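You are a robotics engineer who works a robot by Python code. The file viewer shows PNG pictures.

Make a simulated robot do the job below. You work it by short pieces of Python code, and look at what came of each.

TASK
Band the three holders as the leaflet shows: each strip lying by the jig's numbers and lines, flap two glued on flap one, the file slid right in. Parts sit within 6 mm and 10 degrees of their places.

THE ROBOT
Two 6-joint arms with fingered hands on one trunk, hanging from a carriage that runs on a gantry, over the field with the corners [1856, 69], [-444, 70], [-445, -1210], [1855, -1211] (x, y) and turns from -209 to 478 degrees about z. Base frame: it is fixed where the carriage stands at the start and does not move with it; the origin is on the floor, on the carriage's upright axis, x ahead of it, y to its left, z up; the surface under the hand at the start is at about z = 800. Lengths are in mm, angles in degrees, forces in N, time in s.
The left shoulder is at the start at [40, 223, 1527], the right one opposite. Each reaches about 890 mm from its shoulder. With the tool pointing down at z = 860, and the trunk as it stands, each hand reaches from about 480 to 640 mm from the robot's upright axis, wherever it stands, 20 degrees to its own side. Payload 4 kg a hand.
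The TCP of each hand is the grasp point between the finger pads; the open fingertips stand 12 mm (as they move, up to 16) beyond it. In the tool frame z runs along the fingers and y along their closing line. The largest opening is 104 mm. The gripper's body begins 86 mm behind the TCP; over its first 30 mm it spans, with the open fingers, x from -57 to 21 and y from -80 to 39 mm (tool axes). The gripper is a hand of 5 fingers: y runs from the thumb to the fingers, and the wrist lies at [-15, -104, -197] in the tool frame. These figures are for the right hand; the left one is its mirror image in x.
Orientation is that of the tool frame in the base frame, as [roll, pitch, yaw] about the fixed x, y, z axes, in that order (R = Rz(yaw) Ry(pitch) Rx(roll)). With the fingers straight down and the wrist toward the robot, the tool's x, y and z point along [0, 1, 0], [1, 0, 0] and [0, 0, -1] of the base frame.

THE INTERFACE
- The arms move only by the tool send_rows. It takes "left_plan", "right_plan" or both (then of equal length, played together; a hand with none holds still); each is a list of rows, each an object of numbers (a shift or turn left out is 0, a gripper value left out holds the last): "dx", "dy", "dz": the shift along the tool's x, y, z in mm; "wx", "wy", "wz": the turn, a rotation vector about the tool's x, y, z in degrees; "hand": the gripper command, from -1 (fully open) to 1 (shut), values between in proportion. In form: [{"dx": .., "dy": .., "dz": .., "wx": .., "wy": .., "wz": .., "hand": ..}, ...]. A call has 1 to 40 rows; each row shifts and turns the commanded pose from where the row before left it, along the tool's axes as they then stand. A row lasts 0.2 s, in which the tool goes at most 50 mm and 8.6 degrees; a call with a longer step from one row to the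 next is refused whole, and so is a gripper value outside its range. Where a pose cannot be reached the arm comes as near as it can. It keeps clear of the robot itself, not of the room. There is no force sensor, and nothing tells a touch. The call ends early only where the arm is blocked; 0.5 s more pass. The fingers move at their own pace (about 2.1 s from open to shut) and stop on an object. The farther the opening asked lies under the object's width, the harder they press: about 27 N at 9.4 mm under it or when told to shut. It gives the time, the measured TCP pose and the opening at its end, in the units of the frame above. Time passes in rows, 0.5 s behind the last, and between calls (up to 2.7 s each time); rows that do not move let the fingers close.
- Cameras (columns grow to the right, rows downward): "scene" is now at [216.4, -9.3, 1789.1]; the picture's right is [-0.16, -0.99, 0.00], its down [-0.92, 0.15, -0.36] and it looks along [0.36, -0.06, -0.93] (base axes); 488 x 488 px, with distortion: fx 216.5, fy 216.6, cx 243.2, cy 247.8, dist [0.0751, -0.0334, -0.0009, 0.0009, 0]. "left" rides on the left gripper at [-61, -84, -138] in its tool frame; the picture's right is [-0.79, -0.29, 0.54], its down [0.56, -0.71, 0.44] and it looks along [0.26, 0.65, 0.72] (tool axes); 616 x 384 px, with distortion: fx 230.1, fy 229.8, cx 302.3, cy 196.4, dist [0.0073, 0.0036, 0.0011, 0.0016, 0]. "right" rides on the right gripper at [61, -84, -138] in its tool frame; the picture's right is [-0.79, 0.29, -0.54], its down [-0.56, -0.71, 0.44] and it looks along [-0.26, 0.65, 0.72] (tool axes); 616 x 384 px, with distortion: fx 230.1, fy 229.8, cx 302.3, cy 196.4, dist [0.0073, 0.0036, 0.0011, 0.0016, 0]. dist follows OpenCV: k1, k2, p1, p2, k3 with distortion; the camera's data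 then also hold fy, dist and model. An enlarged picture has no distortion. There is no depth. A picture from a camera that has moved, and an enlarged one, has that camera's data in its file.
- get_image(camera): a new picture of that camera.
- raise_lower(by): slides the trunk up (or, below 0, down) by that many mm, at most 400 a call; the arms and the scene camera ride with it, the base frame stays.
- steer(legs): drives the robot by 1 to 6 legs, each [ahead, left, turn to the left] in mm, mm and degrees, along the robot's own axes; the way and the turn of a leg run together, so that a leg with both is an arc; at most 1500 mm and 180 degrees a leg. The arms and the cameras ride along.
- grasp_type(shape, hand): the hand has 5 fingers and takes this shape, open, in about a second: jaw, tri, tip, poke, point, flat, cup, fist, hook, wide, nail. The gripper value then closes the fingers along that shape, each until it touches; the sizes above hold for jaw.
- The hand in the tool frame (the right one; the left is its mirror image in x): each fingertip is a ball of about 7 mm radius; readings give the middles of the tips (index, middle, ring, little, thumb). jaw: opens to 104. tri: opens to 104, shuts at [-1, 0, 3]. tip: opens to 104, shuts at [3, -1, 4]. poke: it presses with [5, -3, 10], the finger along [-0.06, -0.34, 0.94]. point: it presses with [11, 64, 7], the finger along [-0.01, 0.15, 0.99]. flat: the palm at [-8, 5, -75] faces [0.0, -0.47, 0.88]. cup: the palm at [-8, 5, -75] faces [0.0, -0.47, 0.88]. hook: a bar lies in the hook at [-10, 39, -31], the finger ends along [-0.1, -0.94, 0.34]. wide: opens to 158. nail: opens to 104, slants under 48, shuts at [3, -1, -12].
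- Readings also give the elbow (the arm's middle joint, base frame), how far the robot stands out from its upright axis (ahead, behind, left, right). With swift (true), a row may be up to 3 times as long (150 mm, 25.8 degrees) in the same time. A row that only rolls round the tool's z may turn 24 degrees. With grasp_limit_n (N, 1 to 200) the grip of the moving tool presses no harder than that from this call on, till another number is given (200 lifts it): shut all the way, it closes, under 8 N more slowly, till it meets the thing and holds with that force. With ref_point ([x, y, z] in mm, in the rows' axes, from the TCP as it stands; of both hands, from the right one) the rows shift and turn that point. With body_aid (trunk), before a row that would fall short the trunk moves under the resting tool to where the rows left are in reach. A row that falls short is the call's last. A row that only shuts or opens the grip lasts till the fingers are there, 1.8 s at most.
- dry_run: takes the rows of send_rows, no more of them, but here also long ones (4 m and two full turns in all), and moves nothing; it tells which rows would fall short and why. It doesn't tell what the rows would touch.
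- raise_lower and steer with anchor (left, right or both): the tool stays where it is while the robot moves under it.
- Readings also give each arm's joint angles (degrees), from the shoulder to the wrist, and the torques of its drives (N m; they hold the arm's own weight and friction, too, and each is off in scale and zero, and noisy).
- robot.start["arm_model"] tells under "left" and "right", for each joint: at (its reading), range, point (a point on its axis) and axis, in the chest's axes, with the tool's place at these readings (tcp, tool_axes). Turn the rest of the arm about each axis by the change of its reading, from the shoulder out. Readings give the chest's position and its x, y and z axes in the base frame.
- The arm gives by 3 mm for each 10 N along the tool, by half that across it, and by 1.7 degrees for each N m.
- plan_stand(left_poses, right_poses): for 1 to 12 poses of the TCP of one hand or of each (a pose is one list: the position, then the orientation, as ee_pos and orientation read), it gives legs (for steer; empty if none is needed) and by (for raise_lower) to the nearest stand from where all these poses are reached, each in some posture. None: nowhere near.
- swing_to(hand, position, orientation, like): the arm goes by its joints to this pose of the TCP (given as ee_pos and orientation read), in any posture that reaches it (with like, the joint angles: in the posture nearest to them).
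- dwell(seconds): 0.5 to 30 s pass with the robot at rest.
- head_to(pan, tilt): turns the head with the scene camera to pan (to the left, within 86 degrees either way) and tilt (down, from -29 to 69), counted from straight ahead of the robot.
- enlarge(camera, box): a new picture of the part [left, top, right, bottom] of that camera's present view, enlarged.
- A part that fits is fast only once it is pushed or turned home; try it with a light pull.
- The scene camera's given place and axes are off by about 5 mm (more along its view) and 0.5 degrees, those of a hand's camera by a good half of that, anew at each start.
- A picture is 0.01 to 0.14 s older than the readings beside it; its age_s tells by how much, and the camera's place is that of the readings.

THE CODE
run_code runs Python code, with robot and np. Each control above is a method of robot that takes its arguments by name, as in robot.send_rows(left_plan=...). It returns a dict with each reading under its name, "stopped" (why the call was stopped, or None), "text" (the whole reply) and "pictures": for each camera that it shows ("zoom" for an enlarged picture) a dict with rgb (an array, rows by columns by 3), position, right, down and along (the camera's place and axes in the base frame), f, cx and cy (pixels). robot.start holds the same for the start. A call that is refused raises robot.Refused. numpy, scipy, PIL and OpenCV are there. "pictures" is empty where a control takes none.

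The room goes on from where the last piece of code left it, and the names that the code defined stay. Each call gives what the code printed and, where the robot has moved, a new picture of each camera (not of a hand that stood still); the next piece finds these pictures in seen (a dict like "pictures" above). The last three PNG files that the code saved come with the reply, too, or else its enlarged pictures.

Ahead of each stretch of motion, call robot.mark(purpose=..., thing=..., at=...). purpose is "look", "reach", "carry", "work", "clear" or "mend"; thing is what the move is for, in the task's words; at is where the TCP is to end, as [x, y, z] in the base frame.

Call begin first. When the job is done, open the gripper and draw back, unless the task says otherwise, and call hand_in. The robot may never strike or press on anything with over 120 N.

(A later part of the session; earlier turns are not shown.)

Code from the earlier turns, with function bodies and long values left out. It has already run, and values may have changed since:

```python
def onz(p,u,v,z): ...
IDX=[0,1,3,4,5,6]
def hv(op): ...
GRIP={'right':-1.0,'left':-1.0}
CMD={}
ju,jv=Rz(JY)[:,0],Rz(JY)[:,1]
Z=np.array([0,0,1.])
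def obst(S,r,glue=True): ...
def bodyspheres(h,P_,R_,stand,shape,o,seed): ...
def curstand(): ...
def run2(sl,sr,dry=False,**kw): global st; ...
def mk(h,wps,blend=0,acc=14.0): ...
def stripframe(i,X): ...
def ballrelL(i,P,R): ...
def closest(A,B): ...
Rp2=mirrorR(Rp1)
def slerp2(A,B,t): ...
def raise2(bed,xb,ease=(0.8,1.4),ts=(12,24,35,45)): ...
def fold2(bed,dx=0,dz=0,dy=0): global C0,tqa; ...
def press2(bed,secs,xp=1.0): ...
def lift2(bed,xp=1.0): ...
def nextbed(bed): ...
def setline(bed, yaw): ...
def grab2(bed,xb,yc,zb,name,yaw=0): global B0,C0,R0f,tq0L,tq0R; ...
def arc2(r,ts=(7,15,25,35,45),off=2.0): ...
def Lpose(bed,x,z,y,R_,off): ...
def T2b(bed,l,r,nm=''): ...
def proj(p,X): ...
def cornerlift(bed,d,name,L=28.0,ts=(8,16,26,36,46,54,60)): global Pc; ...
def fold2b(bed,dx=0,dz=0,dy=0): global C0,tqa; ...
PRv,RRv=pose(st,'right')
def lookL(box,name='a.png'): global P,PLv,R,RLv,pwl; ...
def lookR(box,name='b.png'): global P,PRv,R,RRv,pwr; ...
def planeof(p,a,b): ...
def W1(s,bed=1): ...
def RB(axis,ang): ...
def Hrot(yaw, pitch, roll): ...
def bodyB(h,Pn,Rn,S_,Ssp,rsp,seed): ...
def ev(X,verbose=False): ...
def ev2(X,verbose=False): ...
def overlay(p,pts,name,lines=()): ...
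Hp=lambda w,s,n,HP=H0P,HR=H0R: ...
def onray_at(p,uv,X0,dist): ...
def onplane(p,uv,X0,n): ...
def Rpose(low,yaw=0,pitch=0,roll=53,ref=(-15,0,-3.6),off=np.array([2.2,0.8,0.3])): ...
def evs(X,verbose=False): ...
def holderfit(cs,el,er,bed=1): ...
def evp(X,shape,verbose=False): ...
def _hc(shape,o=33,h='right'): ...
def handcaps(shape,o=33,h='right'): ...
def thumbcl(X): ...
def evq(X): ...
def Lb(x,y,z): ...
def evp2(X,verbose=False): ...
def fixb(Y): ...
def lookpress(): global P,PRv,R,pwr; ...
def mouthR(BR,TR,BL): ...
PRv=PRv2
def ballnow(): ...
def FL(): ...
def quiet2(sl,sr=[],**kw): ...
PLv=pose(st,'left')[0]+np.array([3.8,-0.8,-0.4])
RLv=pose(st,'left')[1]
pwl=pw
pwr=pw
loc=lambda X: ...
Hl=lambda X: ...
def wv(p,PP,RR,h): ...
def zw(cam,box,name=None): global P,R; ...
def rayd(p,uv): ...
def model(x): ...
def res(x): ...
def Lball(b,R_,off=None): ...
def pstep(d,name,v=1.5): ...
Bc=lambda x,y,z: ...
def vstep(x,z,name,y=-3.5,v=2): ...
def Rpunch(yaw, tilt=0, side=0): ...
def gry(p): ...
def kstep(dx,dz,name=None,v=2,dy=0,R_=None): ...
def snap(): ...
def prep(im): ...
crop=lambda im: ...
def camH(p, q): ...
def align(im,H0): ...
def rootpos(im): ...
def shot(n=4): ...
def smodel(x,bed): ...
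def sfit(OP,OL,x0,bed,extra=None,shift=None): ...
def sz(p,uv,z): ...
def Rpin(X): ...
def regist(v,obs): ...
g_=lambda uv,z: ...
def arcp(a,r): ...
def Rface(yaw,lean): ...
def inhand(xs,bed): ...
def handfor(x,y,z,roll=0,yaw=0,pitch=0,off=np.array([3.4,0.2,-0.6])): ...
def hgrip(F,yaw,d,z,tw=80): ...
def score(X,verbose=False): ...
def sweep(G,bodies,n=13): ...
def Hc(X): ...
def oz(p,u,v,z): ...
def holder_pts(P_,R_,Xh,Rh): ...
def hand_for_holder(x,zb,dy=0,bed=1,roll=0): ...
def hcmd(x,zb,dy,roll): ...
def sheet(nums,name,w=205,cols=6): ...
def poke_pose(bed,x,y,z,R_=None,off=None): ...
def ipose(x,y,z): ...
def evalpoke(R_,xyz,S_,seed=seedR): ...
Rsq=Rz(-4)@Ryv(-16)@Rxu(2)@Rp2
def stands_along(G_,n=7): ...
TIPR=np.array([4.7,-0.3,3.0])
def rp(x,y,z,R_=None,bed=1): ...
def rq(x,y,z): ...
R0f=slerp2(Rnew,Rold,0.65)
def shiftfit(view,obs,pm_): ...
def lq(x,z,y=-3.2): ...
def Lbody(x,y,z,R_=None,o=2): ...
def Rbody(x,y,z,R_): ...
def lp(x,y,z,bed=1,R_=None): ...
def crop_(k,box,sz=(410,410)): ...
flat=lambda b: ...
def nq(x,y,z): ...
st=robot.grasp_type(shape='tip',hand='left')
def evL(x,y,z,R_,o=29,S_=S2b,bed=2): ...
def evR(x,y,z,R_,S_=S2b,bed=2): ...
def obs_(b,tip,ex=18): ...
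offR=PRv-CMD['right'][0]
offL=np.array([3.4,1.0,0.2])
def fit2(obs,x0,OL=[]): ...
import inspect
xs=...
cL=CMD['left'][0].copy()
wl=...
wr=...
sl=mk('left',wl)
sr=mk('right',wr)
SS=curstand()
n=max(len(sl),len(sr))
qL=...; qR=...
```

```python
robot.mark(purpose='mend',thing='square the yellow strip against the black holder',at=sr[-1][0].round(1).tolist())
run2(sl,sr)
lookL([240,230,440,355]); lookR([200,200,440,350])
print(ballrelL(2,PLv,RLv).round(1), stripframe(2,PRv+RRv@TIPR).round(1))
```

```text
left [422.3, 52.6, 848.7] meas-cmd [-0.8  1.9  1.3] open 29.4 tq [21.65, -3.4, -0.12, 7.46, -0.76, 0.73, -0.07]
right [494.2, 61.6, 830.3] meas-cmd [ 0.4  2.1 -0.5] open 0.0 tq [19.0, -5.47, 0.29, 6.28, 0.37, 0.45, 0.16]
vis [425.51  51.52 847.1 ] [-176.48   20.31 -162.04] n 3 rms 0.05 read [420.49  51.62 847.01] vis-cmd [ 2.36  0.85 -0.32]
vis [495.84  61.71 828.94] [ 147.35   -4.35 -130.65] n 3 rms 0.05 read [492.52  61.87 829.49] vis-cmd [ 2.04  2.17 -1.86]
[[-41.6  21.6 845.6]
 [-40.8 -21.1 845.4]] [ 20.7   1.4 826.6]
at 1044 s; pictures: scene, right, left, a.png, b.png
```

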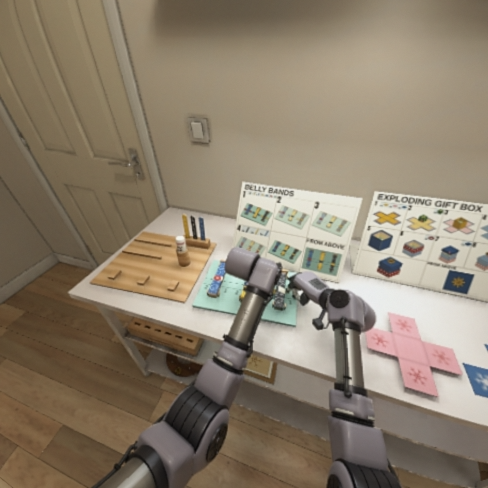

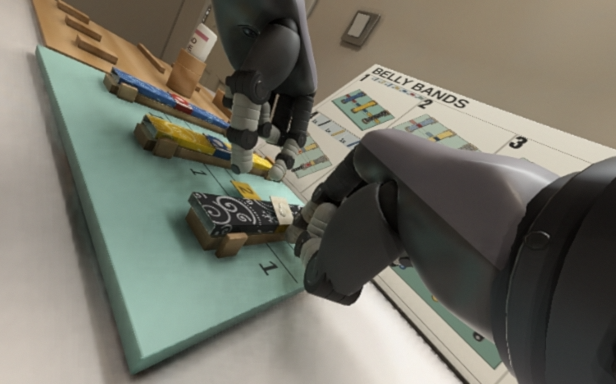

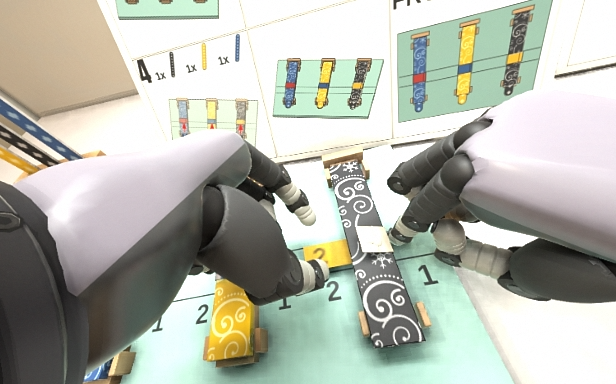

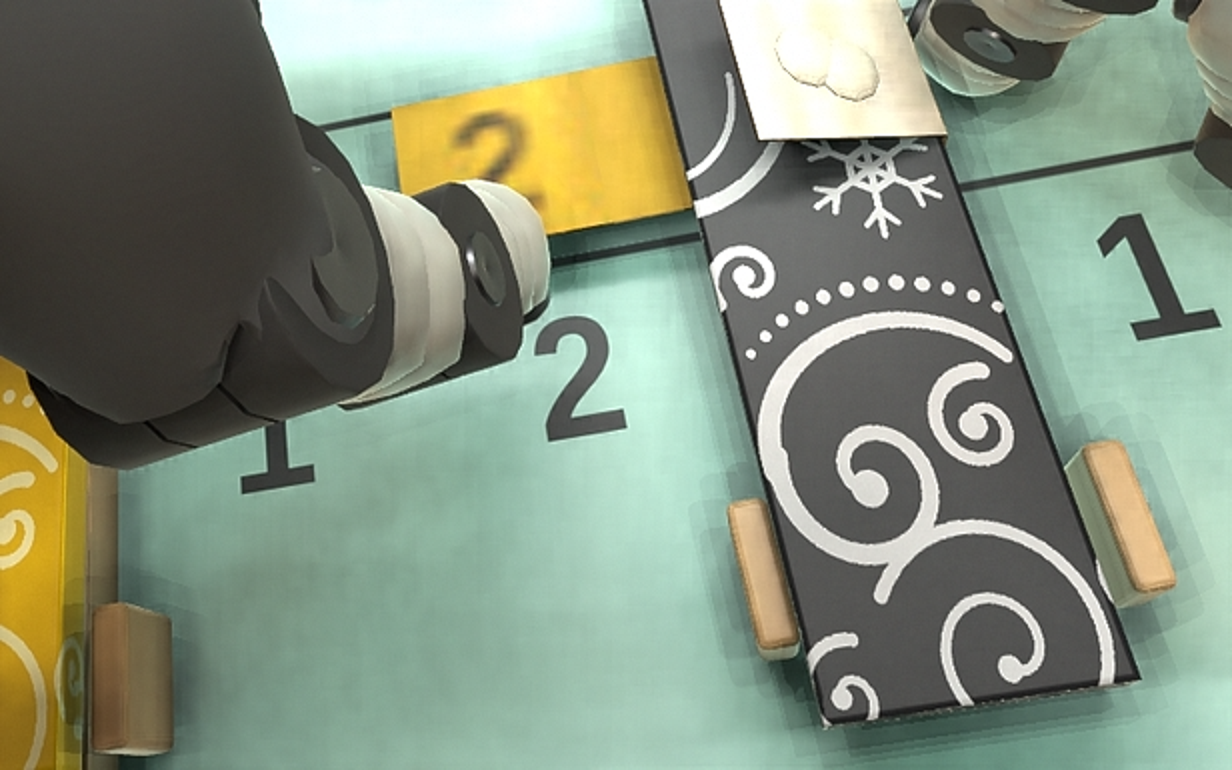

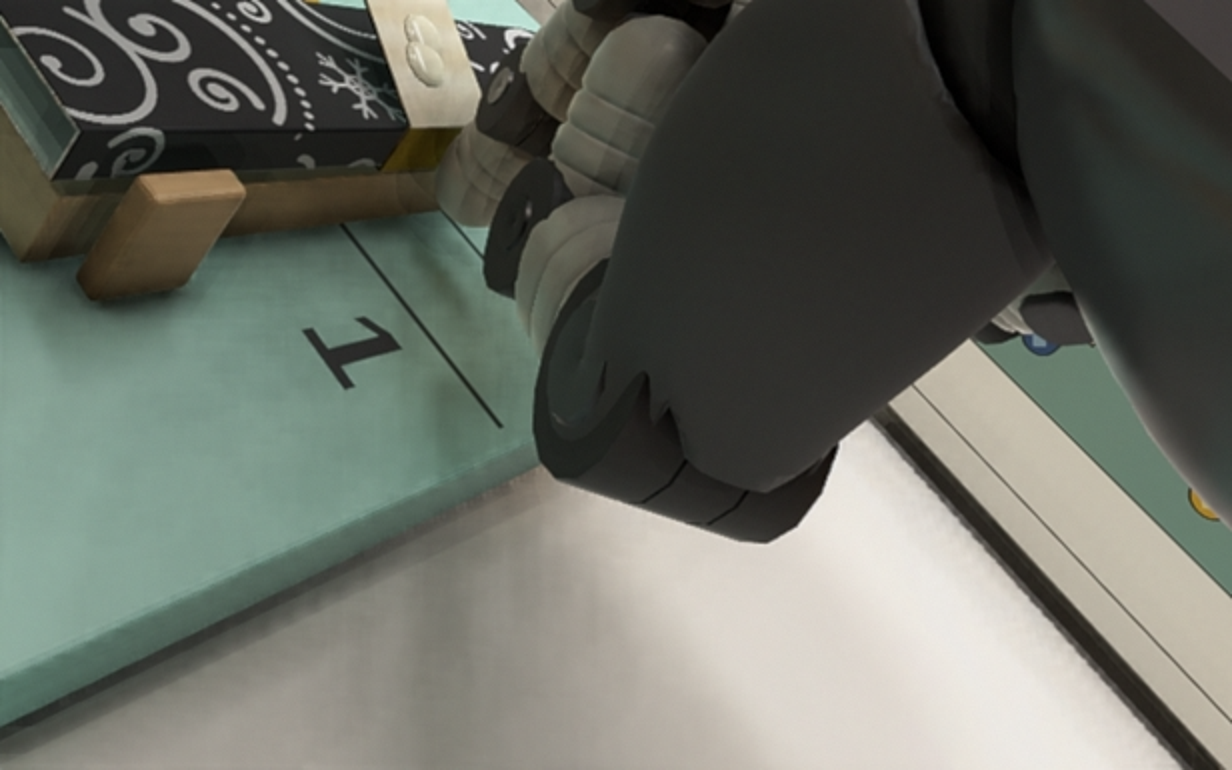

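```python
xs,ps=sfit([(pwl,(391,105),'Er'),(pwl,(758,139),'Tf'),(pwl,(946,135),'Bf'),(pwr,(410,127),'Bf'),(pwr,(383,171),'Af')],[(pwl,(654,57),'A1r','B1r'),(pwl,(692,207),'A1f','B1f'),(pwl,(552,234),'B1f','Ef'),(pwl,(722,3),'Tf','Tr'),(pwl,(893,3),'Bf','Br')],[-1,0,822.4,0,0,0,88,66,3,0],2,extra=flat(2),shift=pwr)
for uv in [(818,718),(1140,678),(643,2),(692,200),(946,145)]:
    print(uv,stripframe(2,onz(pwl,uv[0]/2,uv[1]/2,830)).round(1))
for uv in [(1194,147),(963,187),(700,237),(555,262),(390,115)]:
    print(uv,stripframe(2,onz(pwl,uv[0]/2,uv[1]/2,813)).round(1))
```

```text
[ -2.2  -2.1 822.4   0.3   0.   -0.   89.6  65.    0.3   3.    0.4  -1.6   0.5] rms 0.10
{'Af': [13.3, -12.5, 822.4], 'Ar': [13.2, 8.5, 822.4], 'Bf': [13.4, -12.5, 831.2], 'Br': [13.3, 8.4, 831.2], 'Tf': [-8.3, -12.7, 841.5], 'Tr': [-8.4, 8.3, 841.5], 'A1f': [-17.7, -12.7, 822.4], 'A1r': [-17.8, 8.3, 822.4], 'B1f': [-26.5, -12.7, 822.4], 'B1r': [-26.6, 8.3, 822.4], 'Ef': [-52.7, -12.9, 824.0], 'Er': [-52.8, 8.1, 824.0]}
(818, 718) [-17.1 -66.8 830. ]
(1140, 678) [ 13.4 -67.3 830. ]
(643, 2) [-16.9  12.7 830. ]
(692, 200) [-16.9 -14.2 830. ]
(946, 145) [ 13.5 -13.4 830. ]
(1194, 147) [ 45.7 -13.5 813. ]
(963, 187) [ 17.3 -13.2 813. ]
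(700, 237) [-16.4 -13.4 813. ]
(555, 262) [-35.6 -13.2 813. ]
(390, 115) [-55.1  11.6 813. ]
at 1044 s; pictures: none, as the robot has not moved
```

```python
offR=np.array([1.5,1.0,0.0]); offL=np.array([2.8,1.0,0.0])
wr=[dict(p=rp(24.5,-1,829,Rsq,2),v=5,b=2),dict(p=rp(24,-2,841,Rsq,2),v=10,b=4),dict(p=rp(15,-2,847,Rsq,2),v=10,b=3),dict(p=rp(10.5,-2,844.5,Rsq,2),v=6,b=2),dict(p=rp(9.3,-2,838.0,Rsq,2),v=2.5)]
wl=[dict(p=Lpose(2,-37,834,-2.3,R0f,offL),v=6,b=3),dict(p=Lpose(2,-36.5,821.0,-2.3,R0f,offL),v=4)]
sl=mk('left',wl); sr=mk('right',wr); print(len(sl),len(sr))
robot.mark(purpose='work',thing='hold flap 1 down, take flap 2 of the yellow strip',at=sl[-1][0].round(1).tolist())
run2(sl,sr,grasp_limit_n=3)
lookL([260,180,440,293]); lookR([200,170,400,295])
print(ballrelL(2,PLv,RLv).round(1), stripframe(2,PRv+RRv@TIPR).round(1))
```

```text
6 7
left [427.1, 49.0, 822.8] meas-cmd [-0.3  0.3  0.2] open 29.5 tq [21.18, -3.43, -0.06, 7.62, -0.79, 0.61, -0.04]
right [483.5, 55.6, 840.3] meas-cmd [ 0.3 -0.6 -0.1] open 0.0 tq [18.02, -5.28, 0.36, 6.41, 0.12, 0.62, 0.15]
vis [430.41  49.63 822.73] [-176.31   20.4  -162.06] n 2 rms 0.00 read [426.04  50.87 822.31] vis-cmd [2.96 0.91 0.11]
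vis [485.3   56.3  840.14] [ 147.33   -4.32 -130.69] n 3 rms 0.05 read [483.24  56.19 840.13] vis-cmd [ 2.06  0.06 -0.23]
[[-36.9  19.2 821.2]
 [-36.1 -23.5 821.1]] [  9.7  -3.  837.8]
at 1046 s; pictures: scene, right, left, a.png, b.png
```

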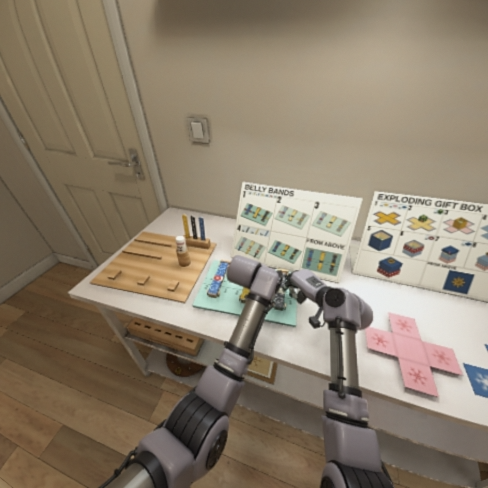

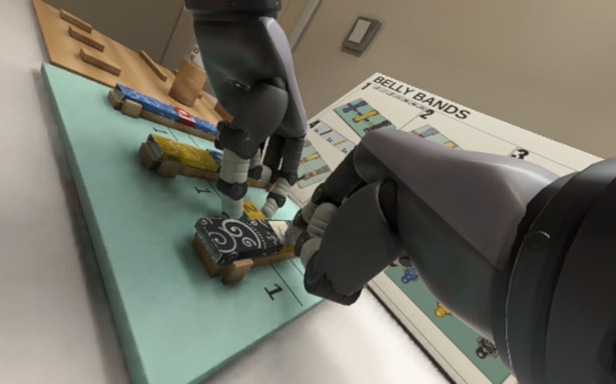

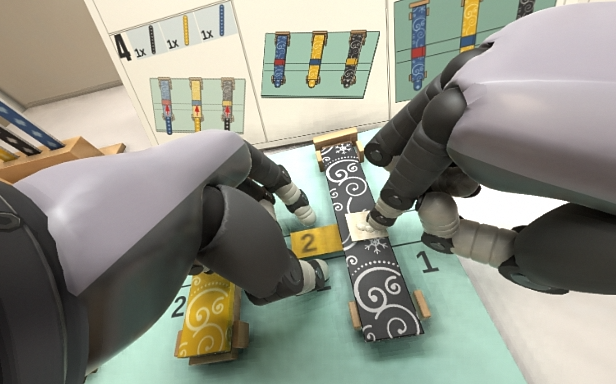

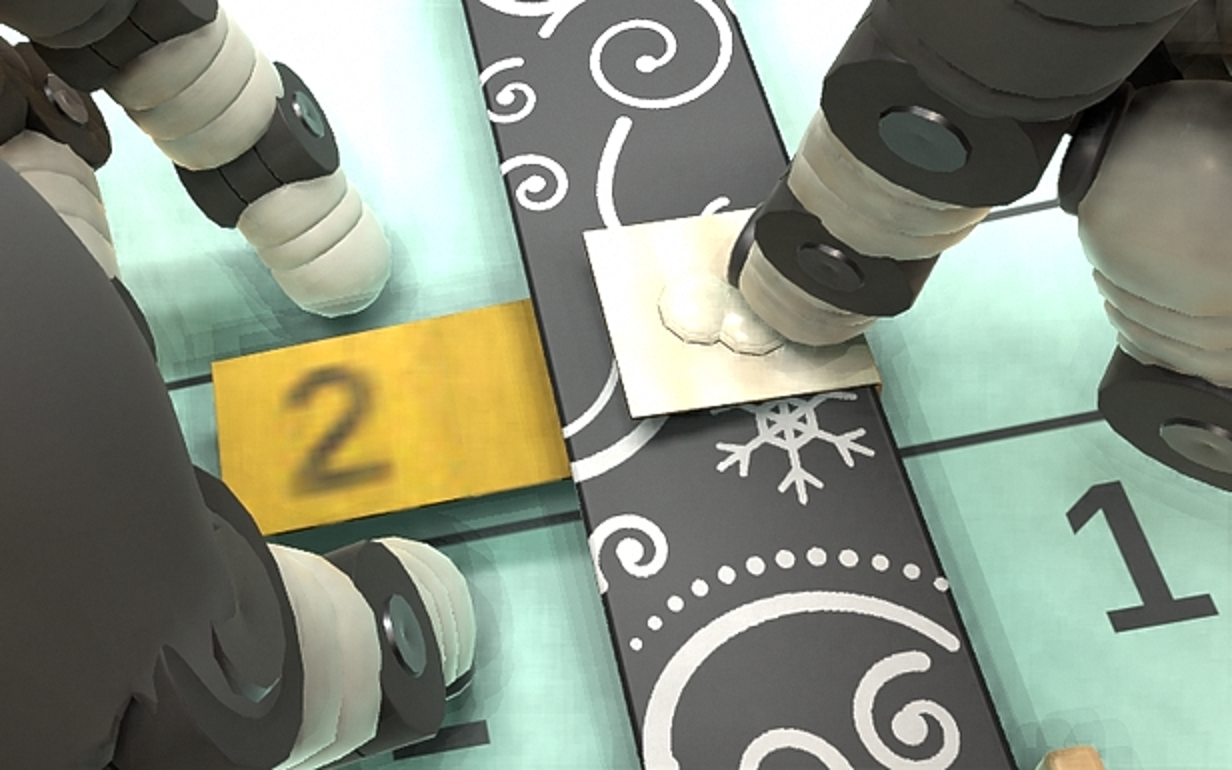

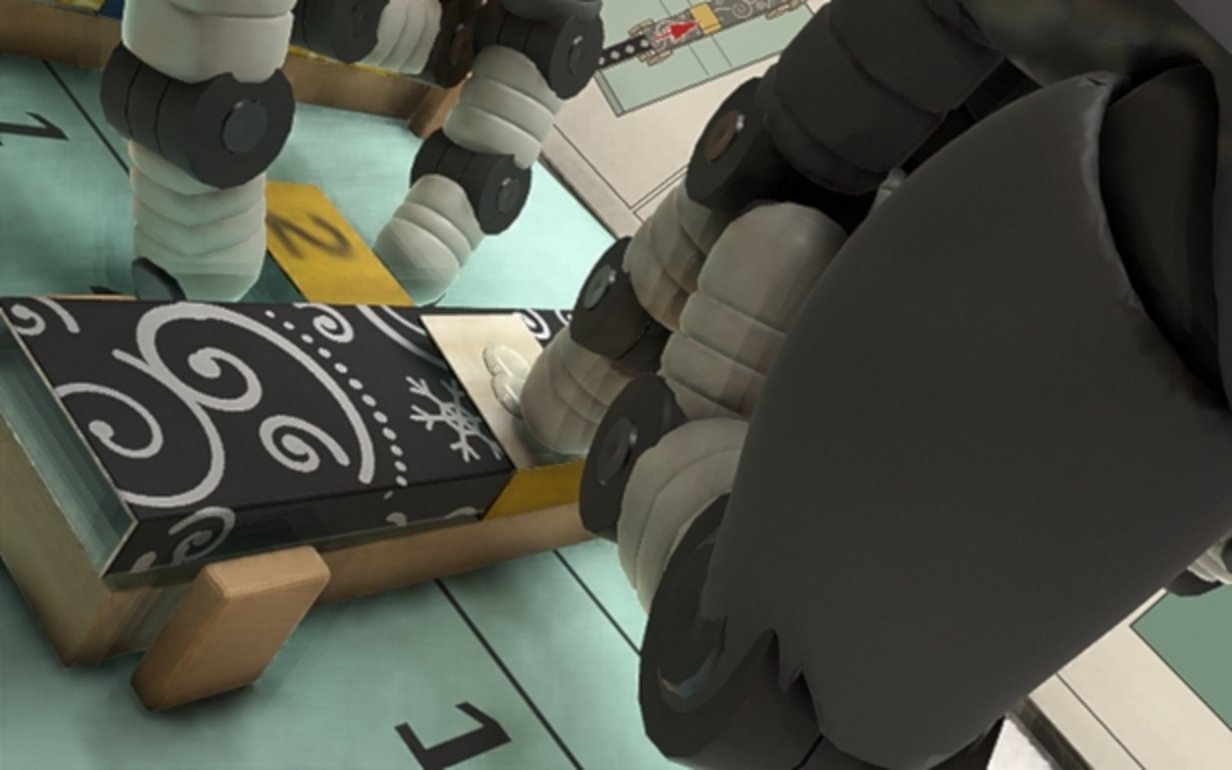

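```python
xs,ps=sfit([(pwl,(213,362),'Er'),(pwl,(631,417),'Tf'),(pwl,(583,232),'Tr'),(pwl,(880,383),'Bf'),(pwr,(517,469),'Bf'),(pwr,(481,519),'Af'),(pwr,(421,316),'Tf'),(pwr,(517,313),'Tr'),(pwr,(315,185),'Er')],[(pwl,(528,300),'A1r','B1r'),(pwl,(567,477),'A1f','B1f'),(pwl,(268,533),'B1f','Ef')],xs[:10],2,extra=flat(2),shift=pwr)
```

```text
[ -2.1  -2.3 822.4   0.1   0.   -0.   87.9  84.6   4.   -3.6  -0.8   1.   -0.7] rms 0.08
{'Af': [13.4, -12.8, 822.4], 'Ar': [13.4, 8.2, 822.4], 'Bf': [13.8, -12.8, 831.2], 'Br': [13.7, 8.2, 831.2], 'Tf': [-10.0, -12.8, 834.3], 'Tr': [-10.1, 8.2, 834.3], 'A1f': [-17.6, -12.8, 822.4], 'A1r': [-17.6, 8.2, 822.4], 'B1f': [-26.4, -12.8, 823.0], 'B1r': [-26.4, 8.2, 823.0], 'Ef': [-52.6, -12.9, 823.2], 'Er': [-52.7, 8.1, 823.2]}
at 1046 s; pictures: none, as the robot has not moved
```

```python
R_=R0f
pr=rp(9.0,-2,836.2,Rsq,2)
sl=[(Lpose(2,x,z,-2.3,R0f,offL),R0f,hv(o)) for x,z,o in [(-35,820.5,26),(-33.5,820.0,22),(-33.5,820,19),(-34.5,820,16),(-36,820,14),(-37.5,820,12),(-38.5,820,11),(-38.5,820,11)]]
sr=[(0.5*(CMD['right'][0]+pr),Rsq,GRIP['right']),(pr,Rsq,GRIP['right'])]
robot.mark(purpose='work',thing='lift flap 2 of the yellow strip',at=sl[-1][0].round(1).tolist())
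run2(sl,sr,grasp_limit_n=3)
lookL([260,180,440,293]); lookR([200,170,400,295])
print(ballrelL(2,PLv,RLv).round(1), stripframe(2,PRv+RRv@TIPR).round(1))
```

```text
left [424.2, 49.6, 822.8] meas-cmd [-1.3  1.1  1.2] open 20.3 tq [19.59, -2.05, 0.05, 7.09, -0.95, 0.62, -0.12]
right [483.1, 56.5, 840.2] meas-cmd [0.2 0.3 1.6] open 0.0 tq [18.29, -5.05, 0.17, 6.01, 0.12, 0.49, 0.2]
vis [428.84  49.71 822.17] [-176.34   20.45 -162.05] n 2 rms 0.01 read [425.48  50.31 820.62] vis-cmd [3.38 1.18 0.55]
vis [485.27  56.47 839.26] [ 147.34   -4.33 -130.68] n 3 rms 0.05 read [482.9   56.12 839.13] vis-cmd [2.33 0.26 0.7 ]
[[-37.2  12.4 821.2]
 [-38.7 -16.  822.3]] [  9.7  -2.8 836.9]
at 1048 s; pictures: scene, left, a.png, b.png
```

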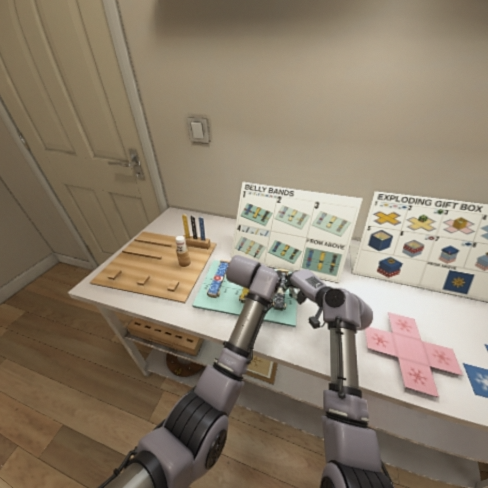

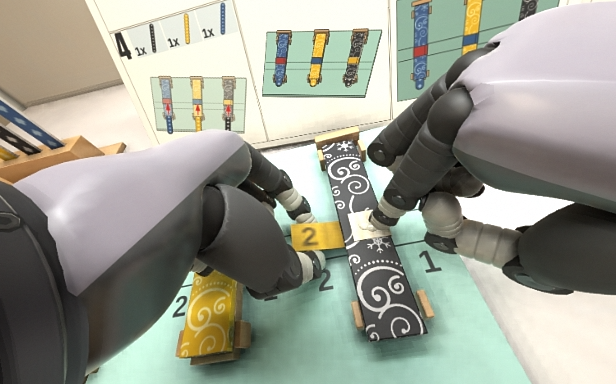

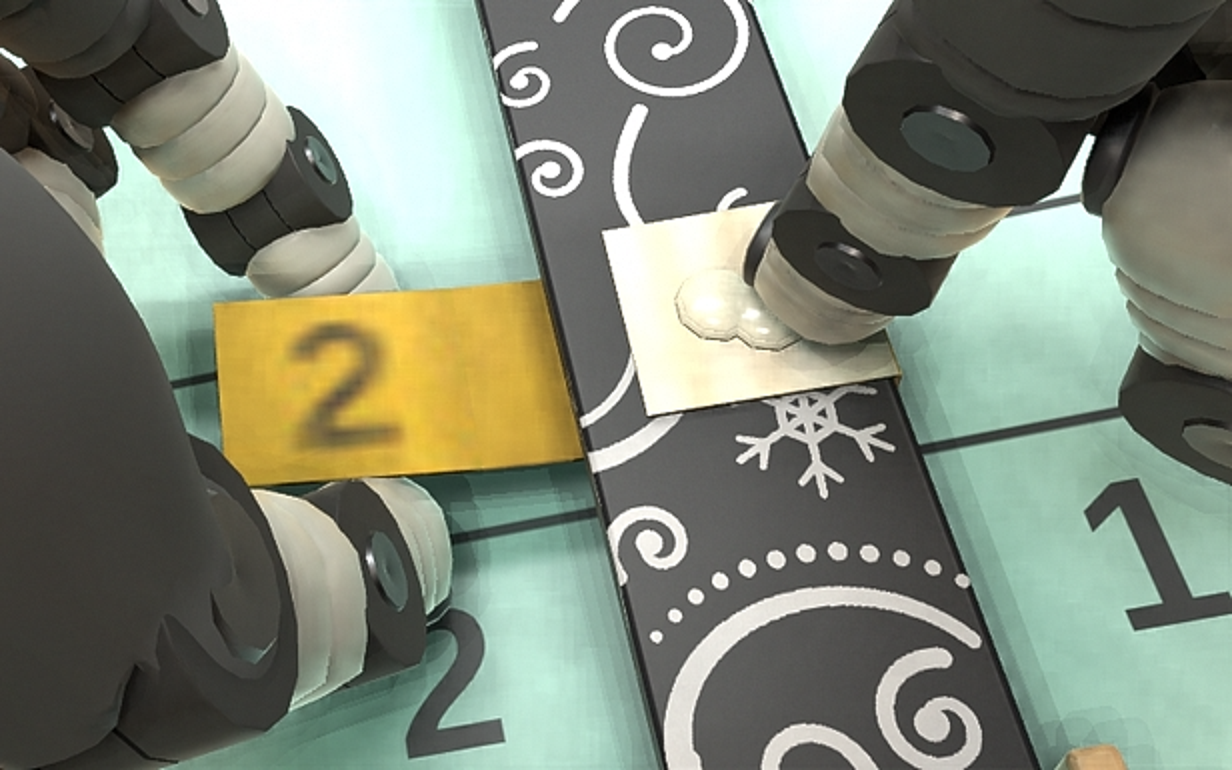

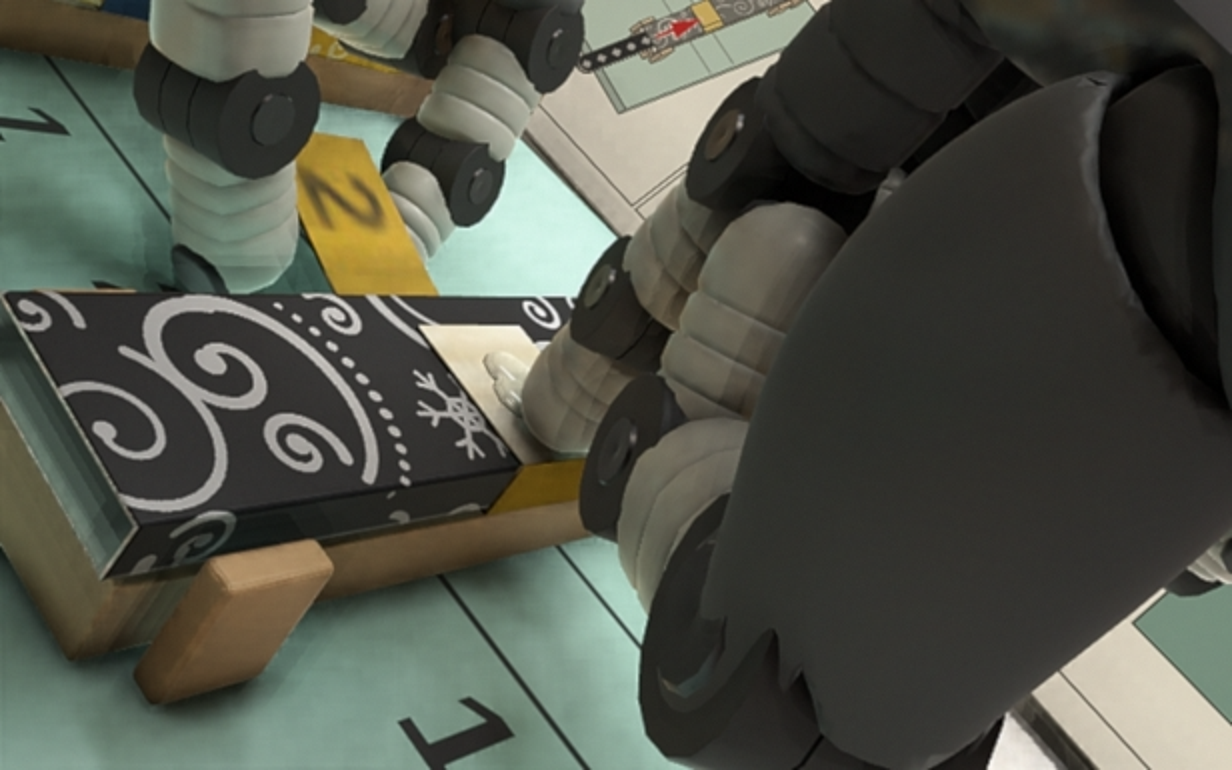

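```python
pr=rp(8.8,-2,835.6,Rsq,2)
pts=[(-39.5,821.5,10.5),(-41.5,822.6,10),(-44,824.5,9),(-46.2,827.5,8),(-46.8,831,7),(-46.2,834.5,6),(-44.5,837.5,5),(-42.5,840,4)]
sl=[(Lpose(2,x,z,-2.3,R0f,offL),R0f,hv(o)) for x,z,o in pts]
sr=[(pr,Rsq,GRIP['right'])]
robot.mark(purpose='work',thing='fold flap 2 of the yellow strip',at=sl[-1][0].round(1).tolist())
run2(sl,sr,grasp_limit_n=3)
lookL([260,180,440,293]); lookR([200,150,400,275])
print(ballrelL(2,PLv,RLv).round(1), stripframe(2,PRv+RRv@TIPR).round(1))
```

```text
left [420.5, 49.6, 842.0] meas-cmd [-1.   1.5  0.4] open 8.7 tq [21.06, -3.15, -0.15, 7.07, -0.71, 0.73, -0.08]
right [483.8, 56.5, 838.5] meas-cmd [1.1 0.3 0.5] open 0.0 tq [17.93, -4.97, 0.35, 5.63, 0.04, 0.35, 0.14]
vis [425.13  49.71 841.41] [-176.47   20.45 -162.11] n 4 rms 0.06 read [421.28  50.95 841.31] vis-cmd [ 3.65  1.56 -0.21]
vis [485.42  56.68 838.5 ] [ 147.29   -4.35 -130.65] n 3 rms 0.05 read [482.32  56.45 837.96] vis-cmd [2.68 0.49 0.54]
[[-41.6   7.3 840.1]
 [-44.  -10.3 839.4]] [  9.9  -2.6 836.2]
at 1051 s; pictures: scene, left, a.png, b.png
```

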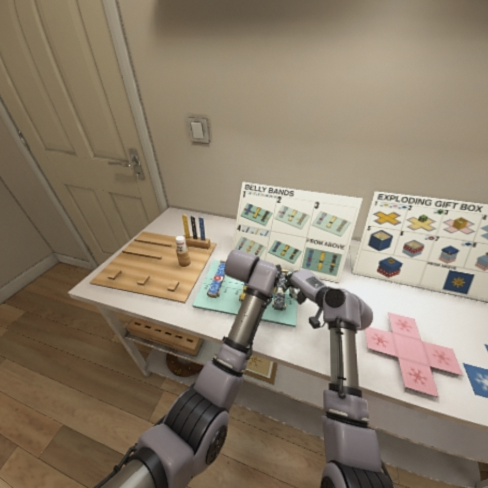

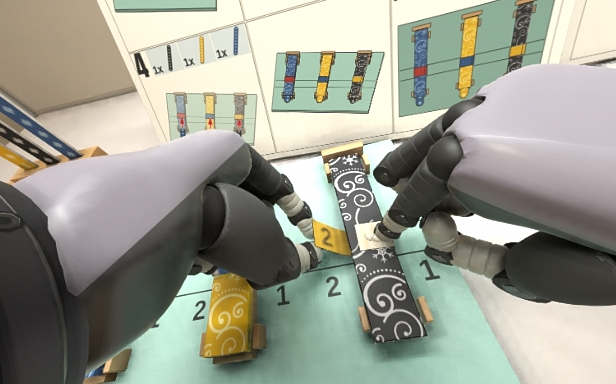

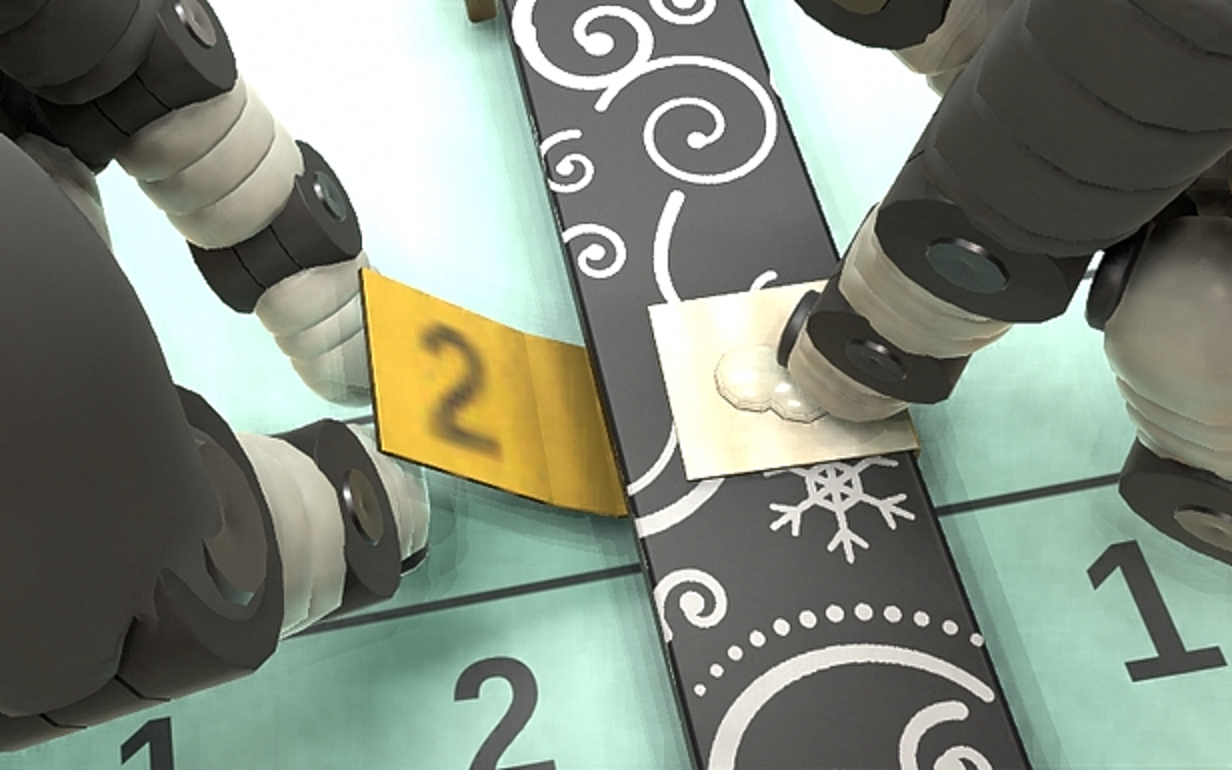

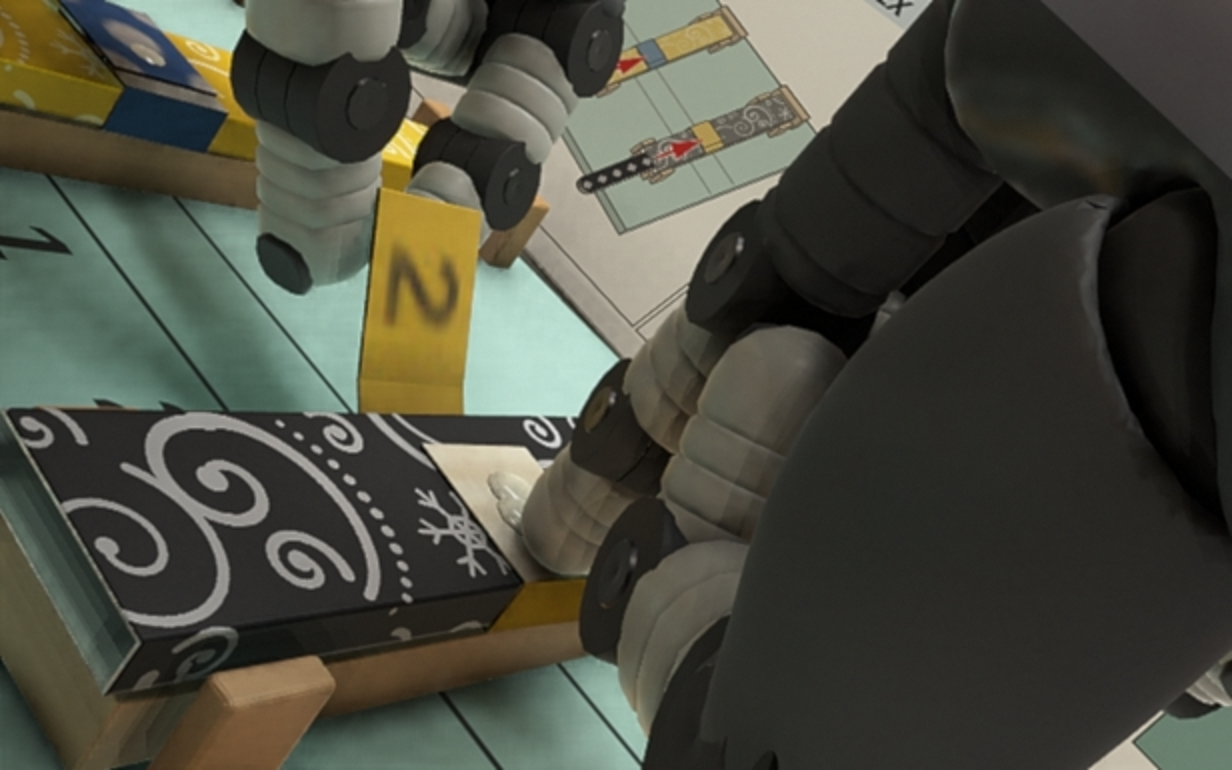

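```python
offL=np.array([3.4,1.3,0.0])
wl=[dict(p=lp(-32,-1.2,842,2),g=hv(2),v=4,b=2),dict(p=lp(-19,-1.0,843.5,2),v=4,b=2),dict(p=lp(-13,-1.0,843.6,2),v=3)]
sl=mk('left',wl); print(len(sl))
robot.mark(purpose='work',thing='fold flap 2 of the yellow strip over flap 1',at=sl[-1][0].round(1).tolist())
run2(sl,[],grasp_limit_n=6)
lookL([240,180,420,293]); lookR([200,150,400,275])
print(ballrelL(2,PLv,RLv).round(1), stripframe(2,PRv+RRv@TIPR).round(1))
```

```text
9
left [450.4, 53.9, 846.0] meas-cmd [-1.4  2.2  0.5] open 5.6 tq [21.59, -4.64, 0.09, 6.97, -0.71, 0.78, -0.03]
right [483.6, 56.5, 838.4] meas-cmd [0.9 0.3 0.4] open 0.0 tq [18.17, -4.67, 0.32, 5.87, 0.15, 0.42, 0.19]
vis [454.47  53.05 845.51] [-176.4    20.38 -162.02] n 3 rms 0.03 read [450.78  53.12 845.01] vis-cmd [ 2.67  1.32 -0.03]
vis [485.37  56.67 838.43] [ 147.28   -4.35 -130.65] n 3 rms 0.06 read [482.22  56.45 837.87] vis-cmd [2.63 0.47 0.46]
[[-11.3   5.  844. ]
 [-15.8  -5.6 845.1]] [  9.8  -2.6 836.1]
at 1053 s; pictures: scene, left, a.png, b.png
```

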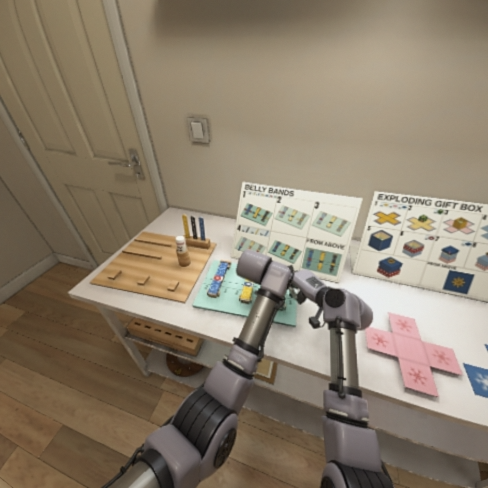

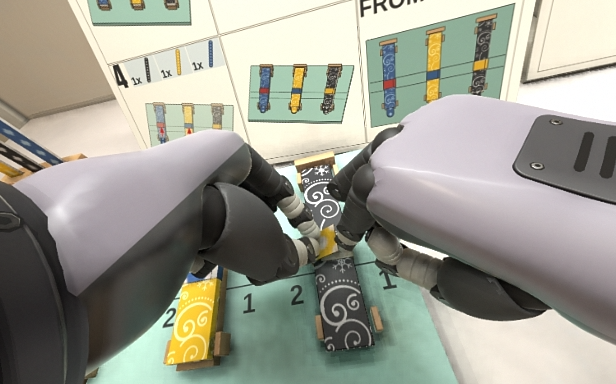

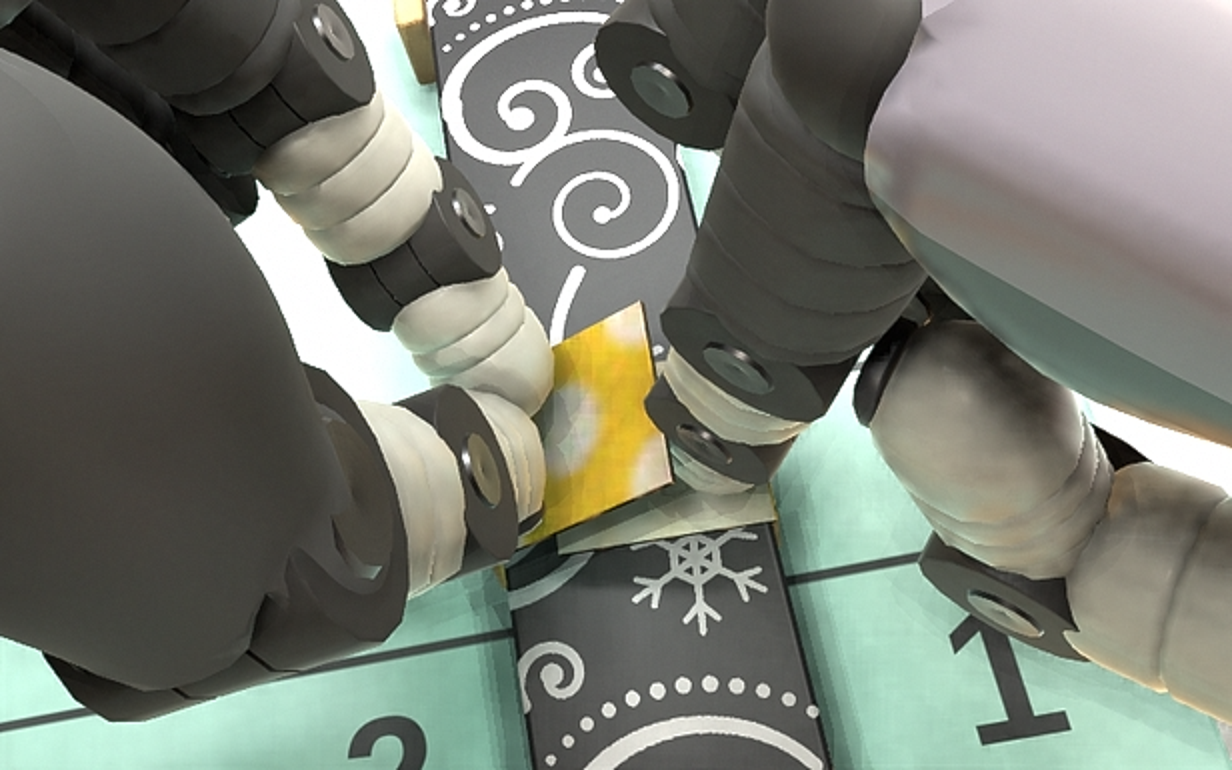

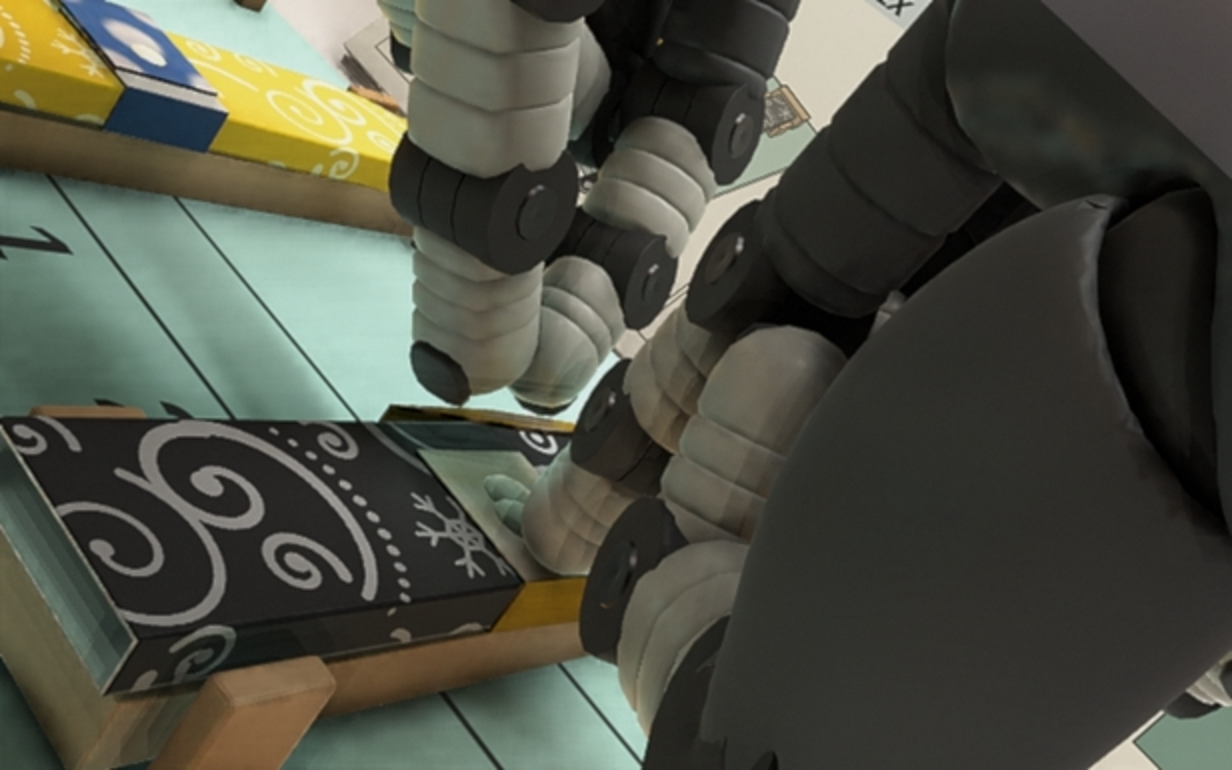

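```python
offR=np.array([2.0,0.7,0.0]); offL=np.array([3.0,1.2,0.0])
wr=[dict(p=rp(11.5,-2,838.6,Rsq,2),v=3,b=1),dict(p=rp(20,-2,840.5,Rsq,2),v=6,b=3),dict(p=rp(25,-2,836,Rsq,2),v=6,b=2),dict(p=rp(24,-2,829,Rsq,2),v=5,b=2),dict(p=rp(20.3,-2,828,Rsq,2),v=2.5)]
sr=mk('right',wr)
wl=[dict(p=lp(-4,-1.0,843.4,2),v=3.5,b=1),dict(p=lp(-1.3,-1.0,842.6,2),v=3,b=1),dict(p=lp(-1,-1.0,839.5,2),v=2),dict(p=lp(-1,-1.0,836,2),v=1.2)]
s2=mk('left',wl)
hold=(CMD['left'][0],CMD['left'][1],GRIP['left'])
sl=[hold]*(len(sr)-1)+s2+[s2[-1]]*16
print(len(sr),len(sl))
tqa=st['left_joint torques']
robot.mark(purpose='work',thing='press flap 2 of the yellow strip on the glue',at=sl[-1][0].round(1).tolist())
run2(sl,sr,grasp_limit_n=6)
print(FL())
lookL([240,180,420,293]); lookR([200,150,400,275])
print(ballrelL(2,PLv,RLv).round(1), stripframe(2,PRv+RRv@TIPR).round(1))
```

```text
7 31
left [463.4, 54.2, 844.0] meas-cmd [-0.8  1.2  6.1] open 4.7 tq [15.82, -3.4, 0.16, 3.96, -0.4, 0.18, -0.14]
right [494.6, 58.4, 830.1] meas-cmd [ 0.9  0.8 -0.3] open 0.0 tq [19.31, -6.55, 0.33, 6.74, 0.77, 0.58, 0.29]
[ 0.6  2.8 -8.7]
vis [466.91  54.08 842.34] [-176.63   20.51 -162.19] n 3 rms 0.03 read [462.92  55.7  841.98] vis-cmd [2.76 1.11 4.4 ]
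vis [496.71  57.81 830.6 ] [ 147.41   -4.27 -130.68] n 3 rms 0.05 read [494.2   57.48 829.65] vis-cmd [3.02 0.23 0.23]
[[  0.5   5.3 842.2]
 [ -3.3  -5.8 840.7]] [ 21.3  -2.6 828.3]
at 1060 s; pictures: scene, right, left, a.png, b.png
```

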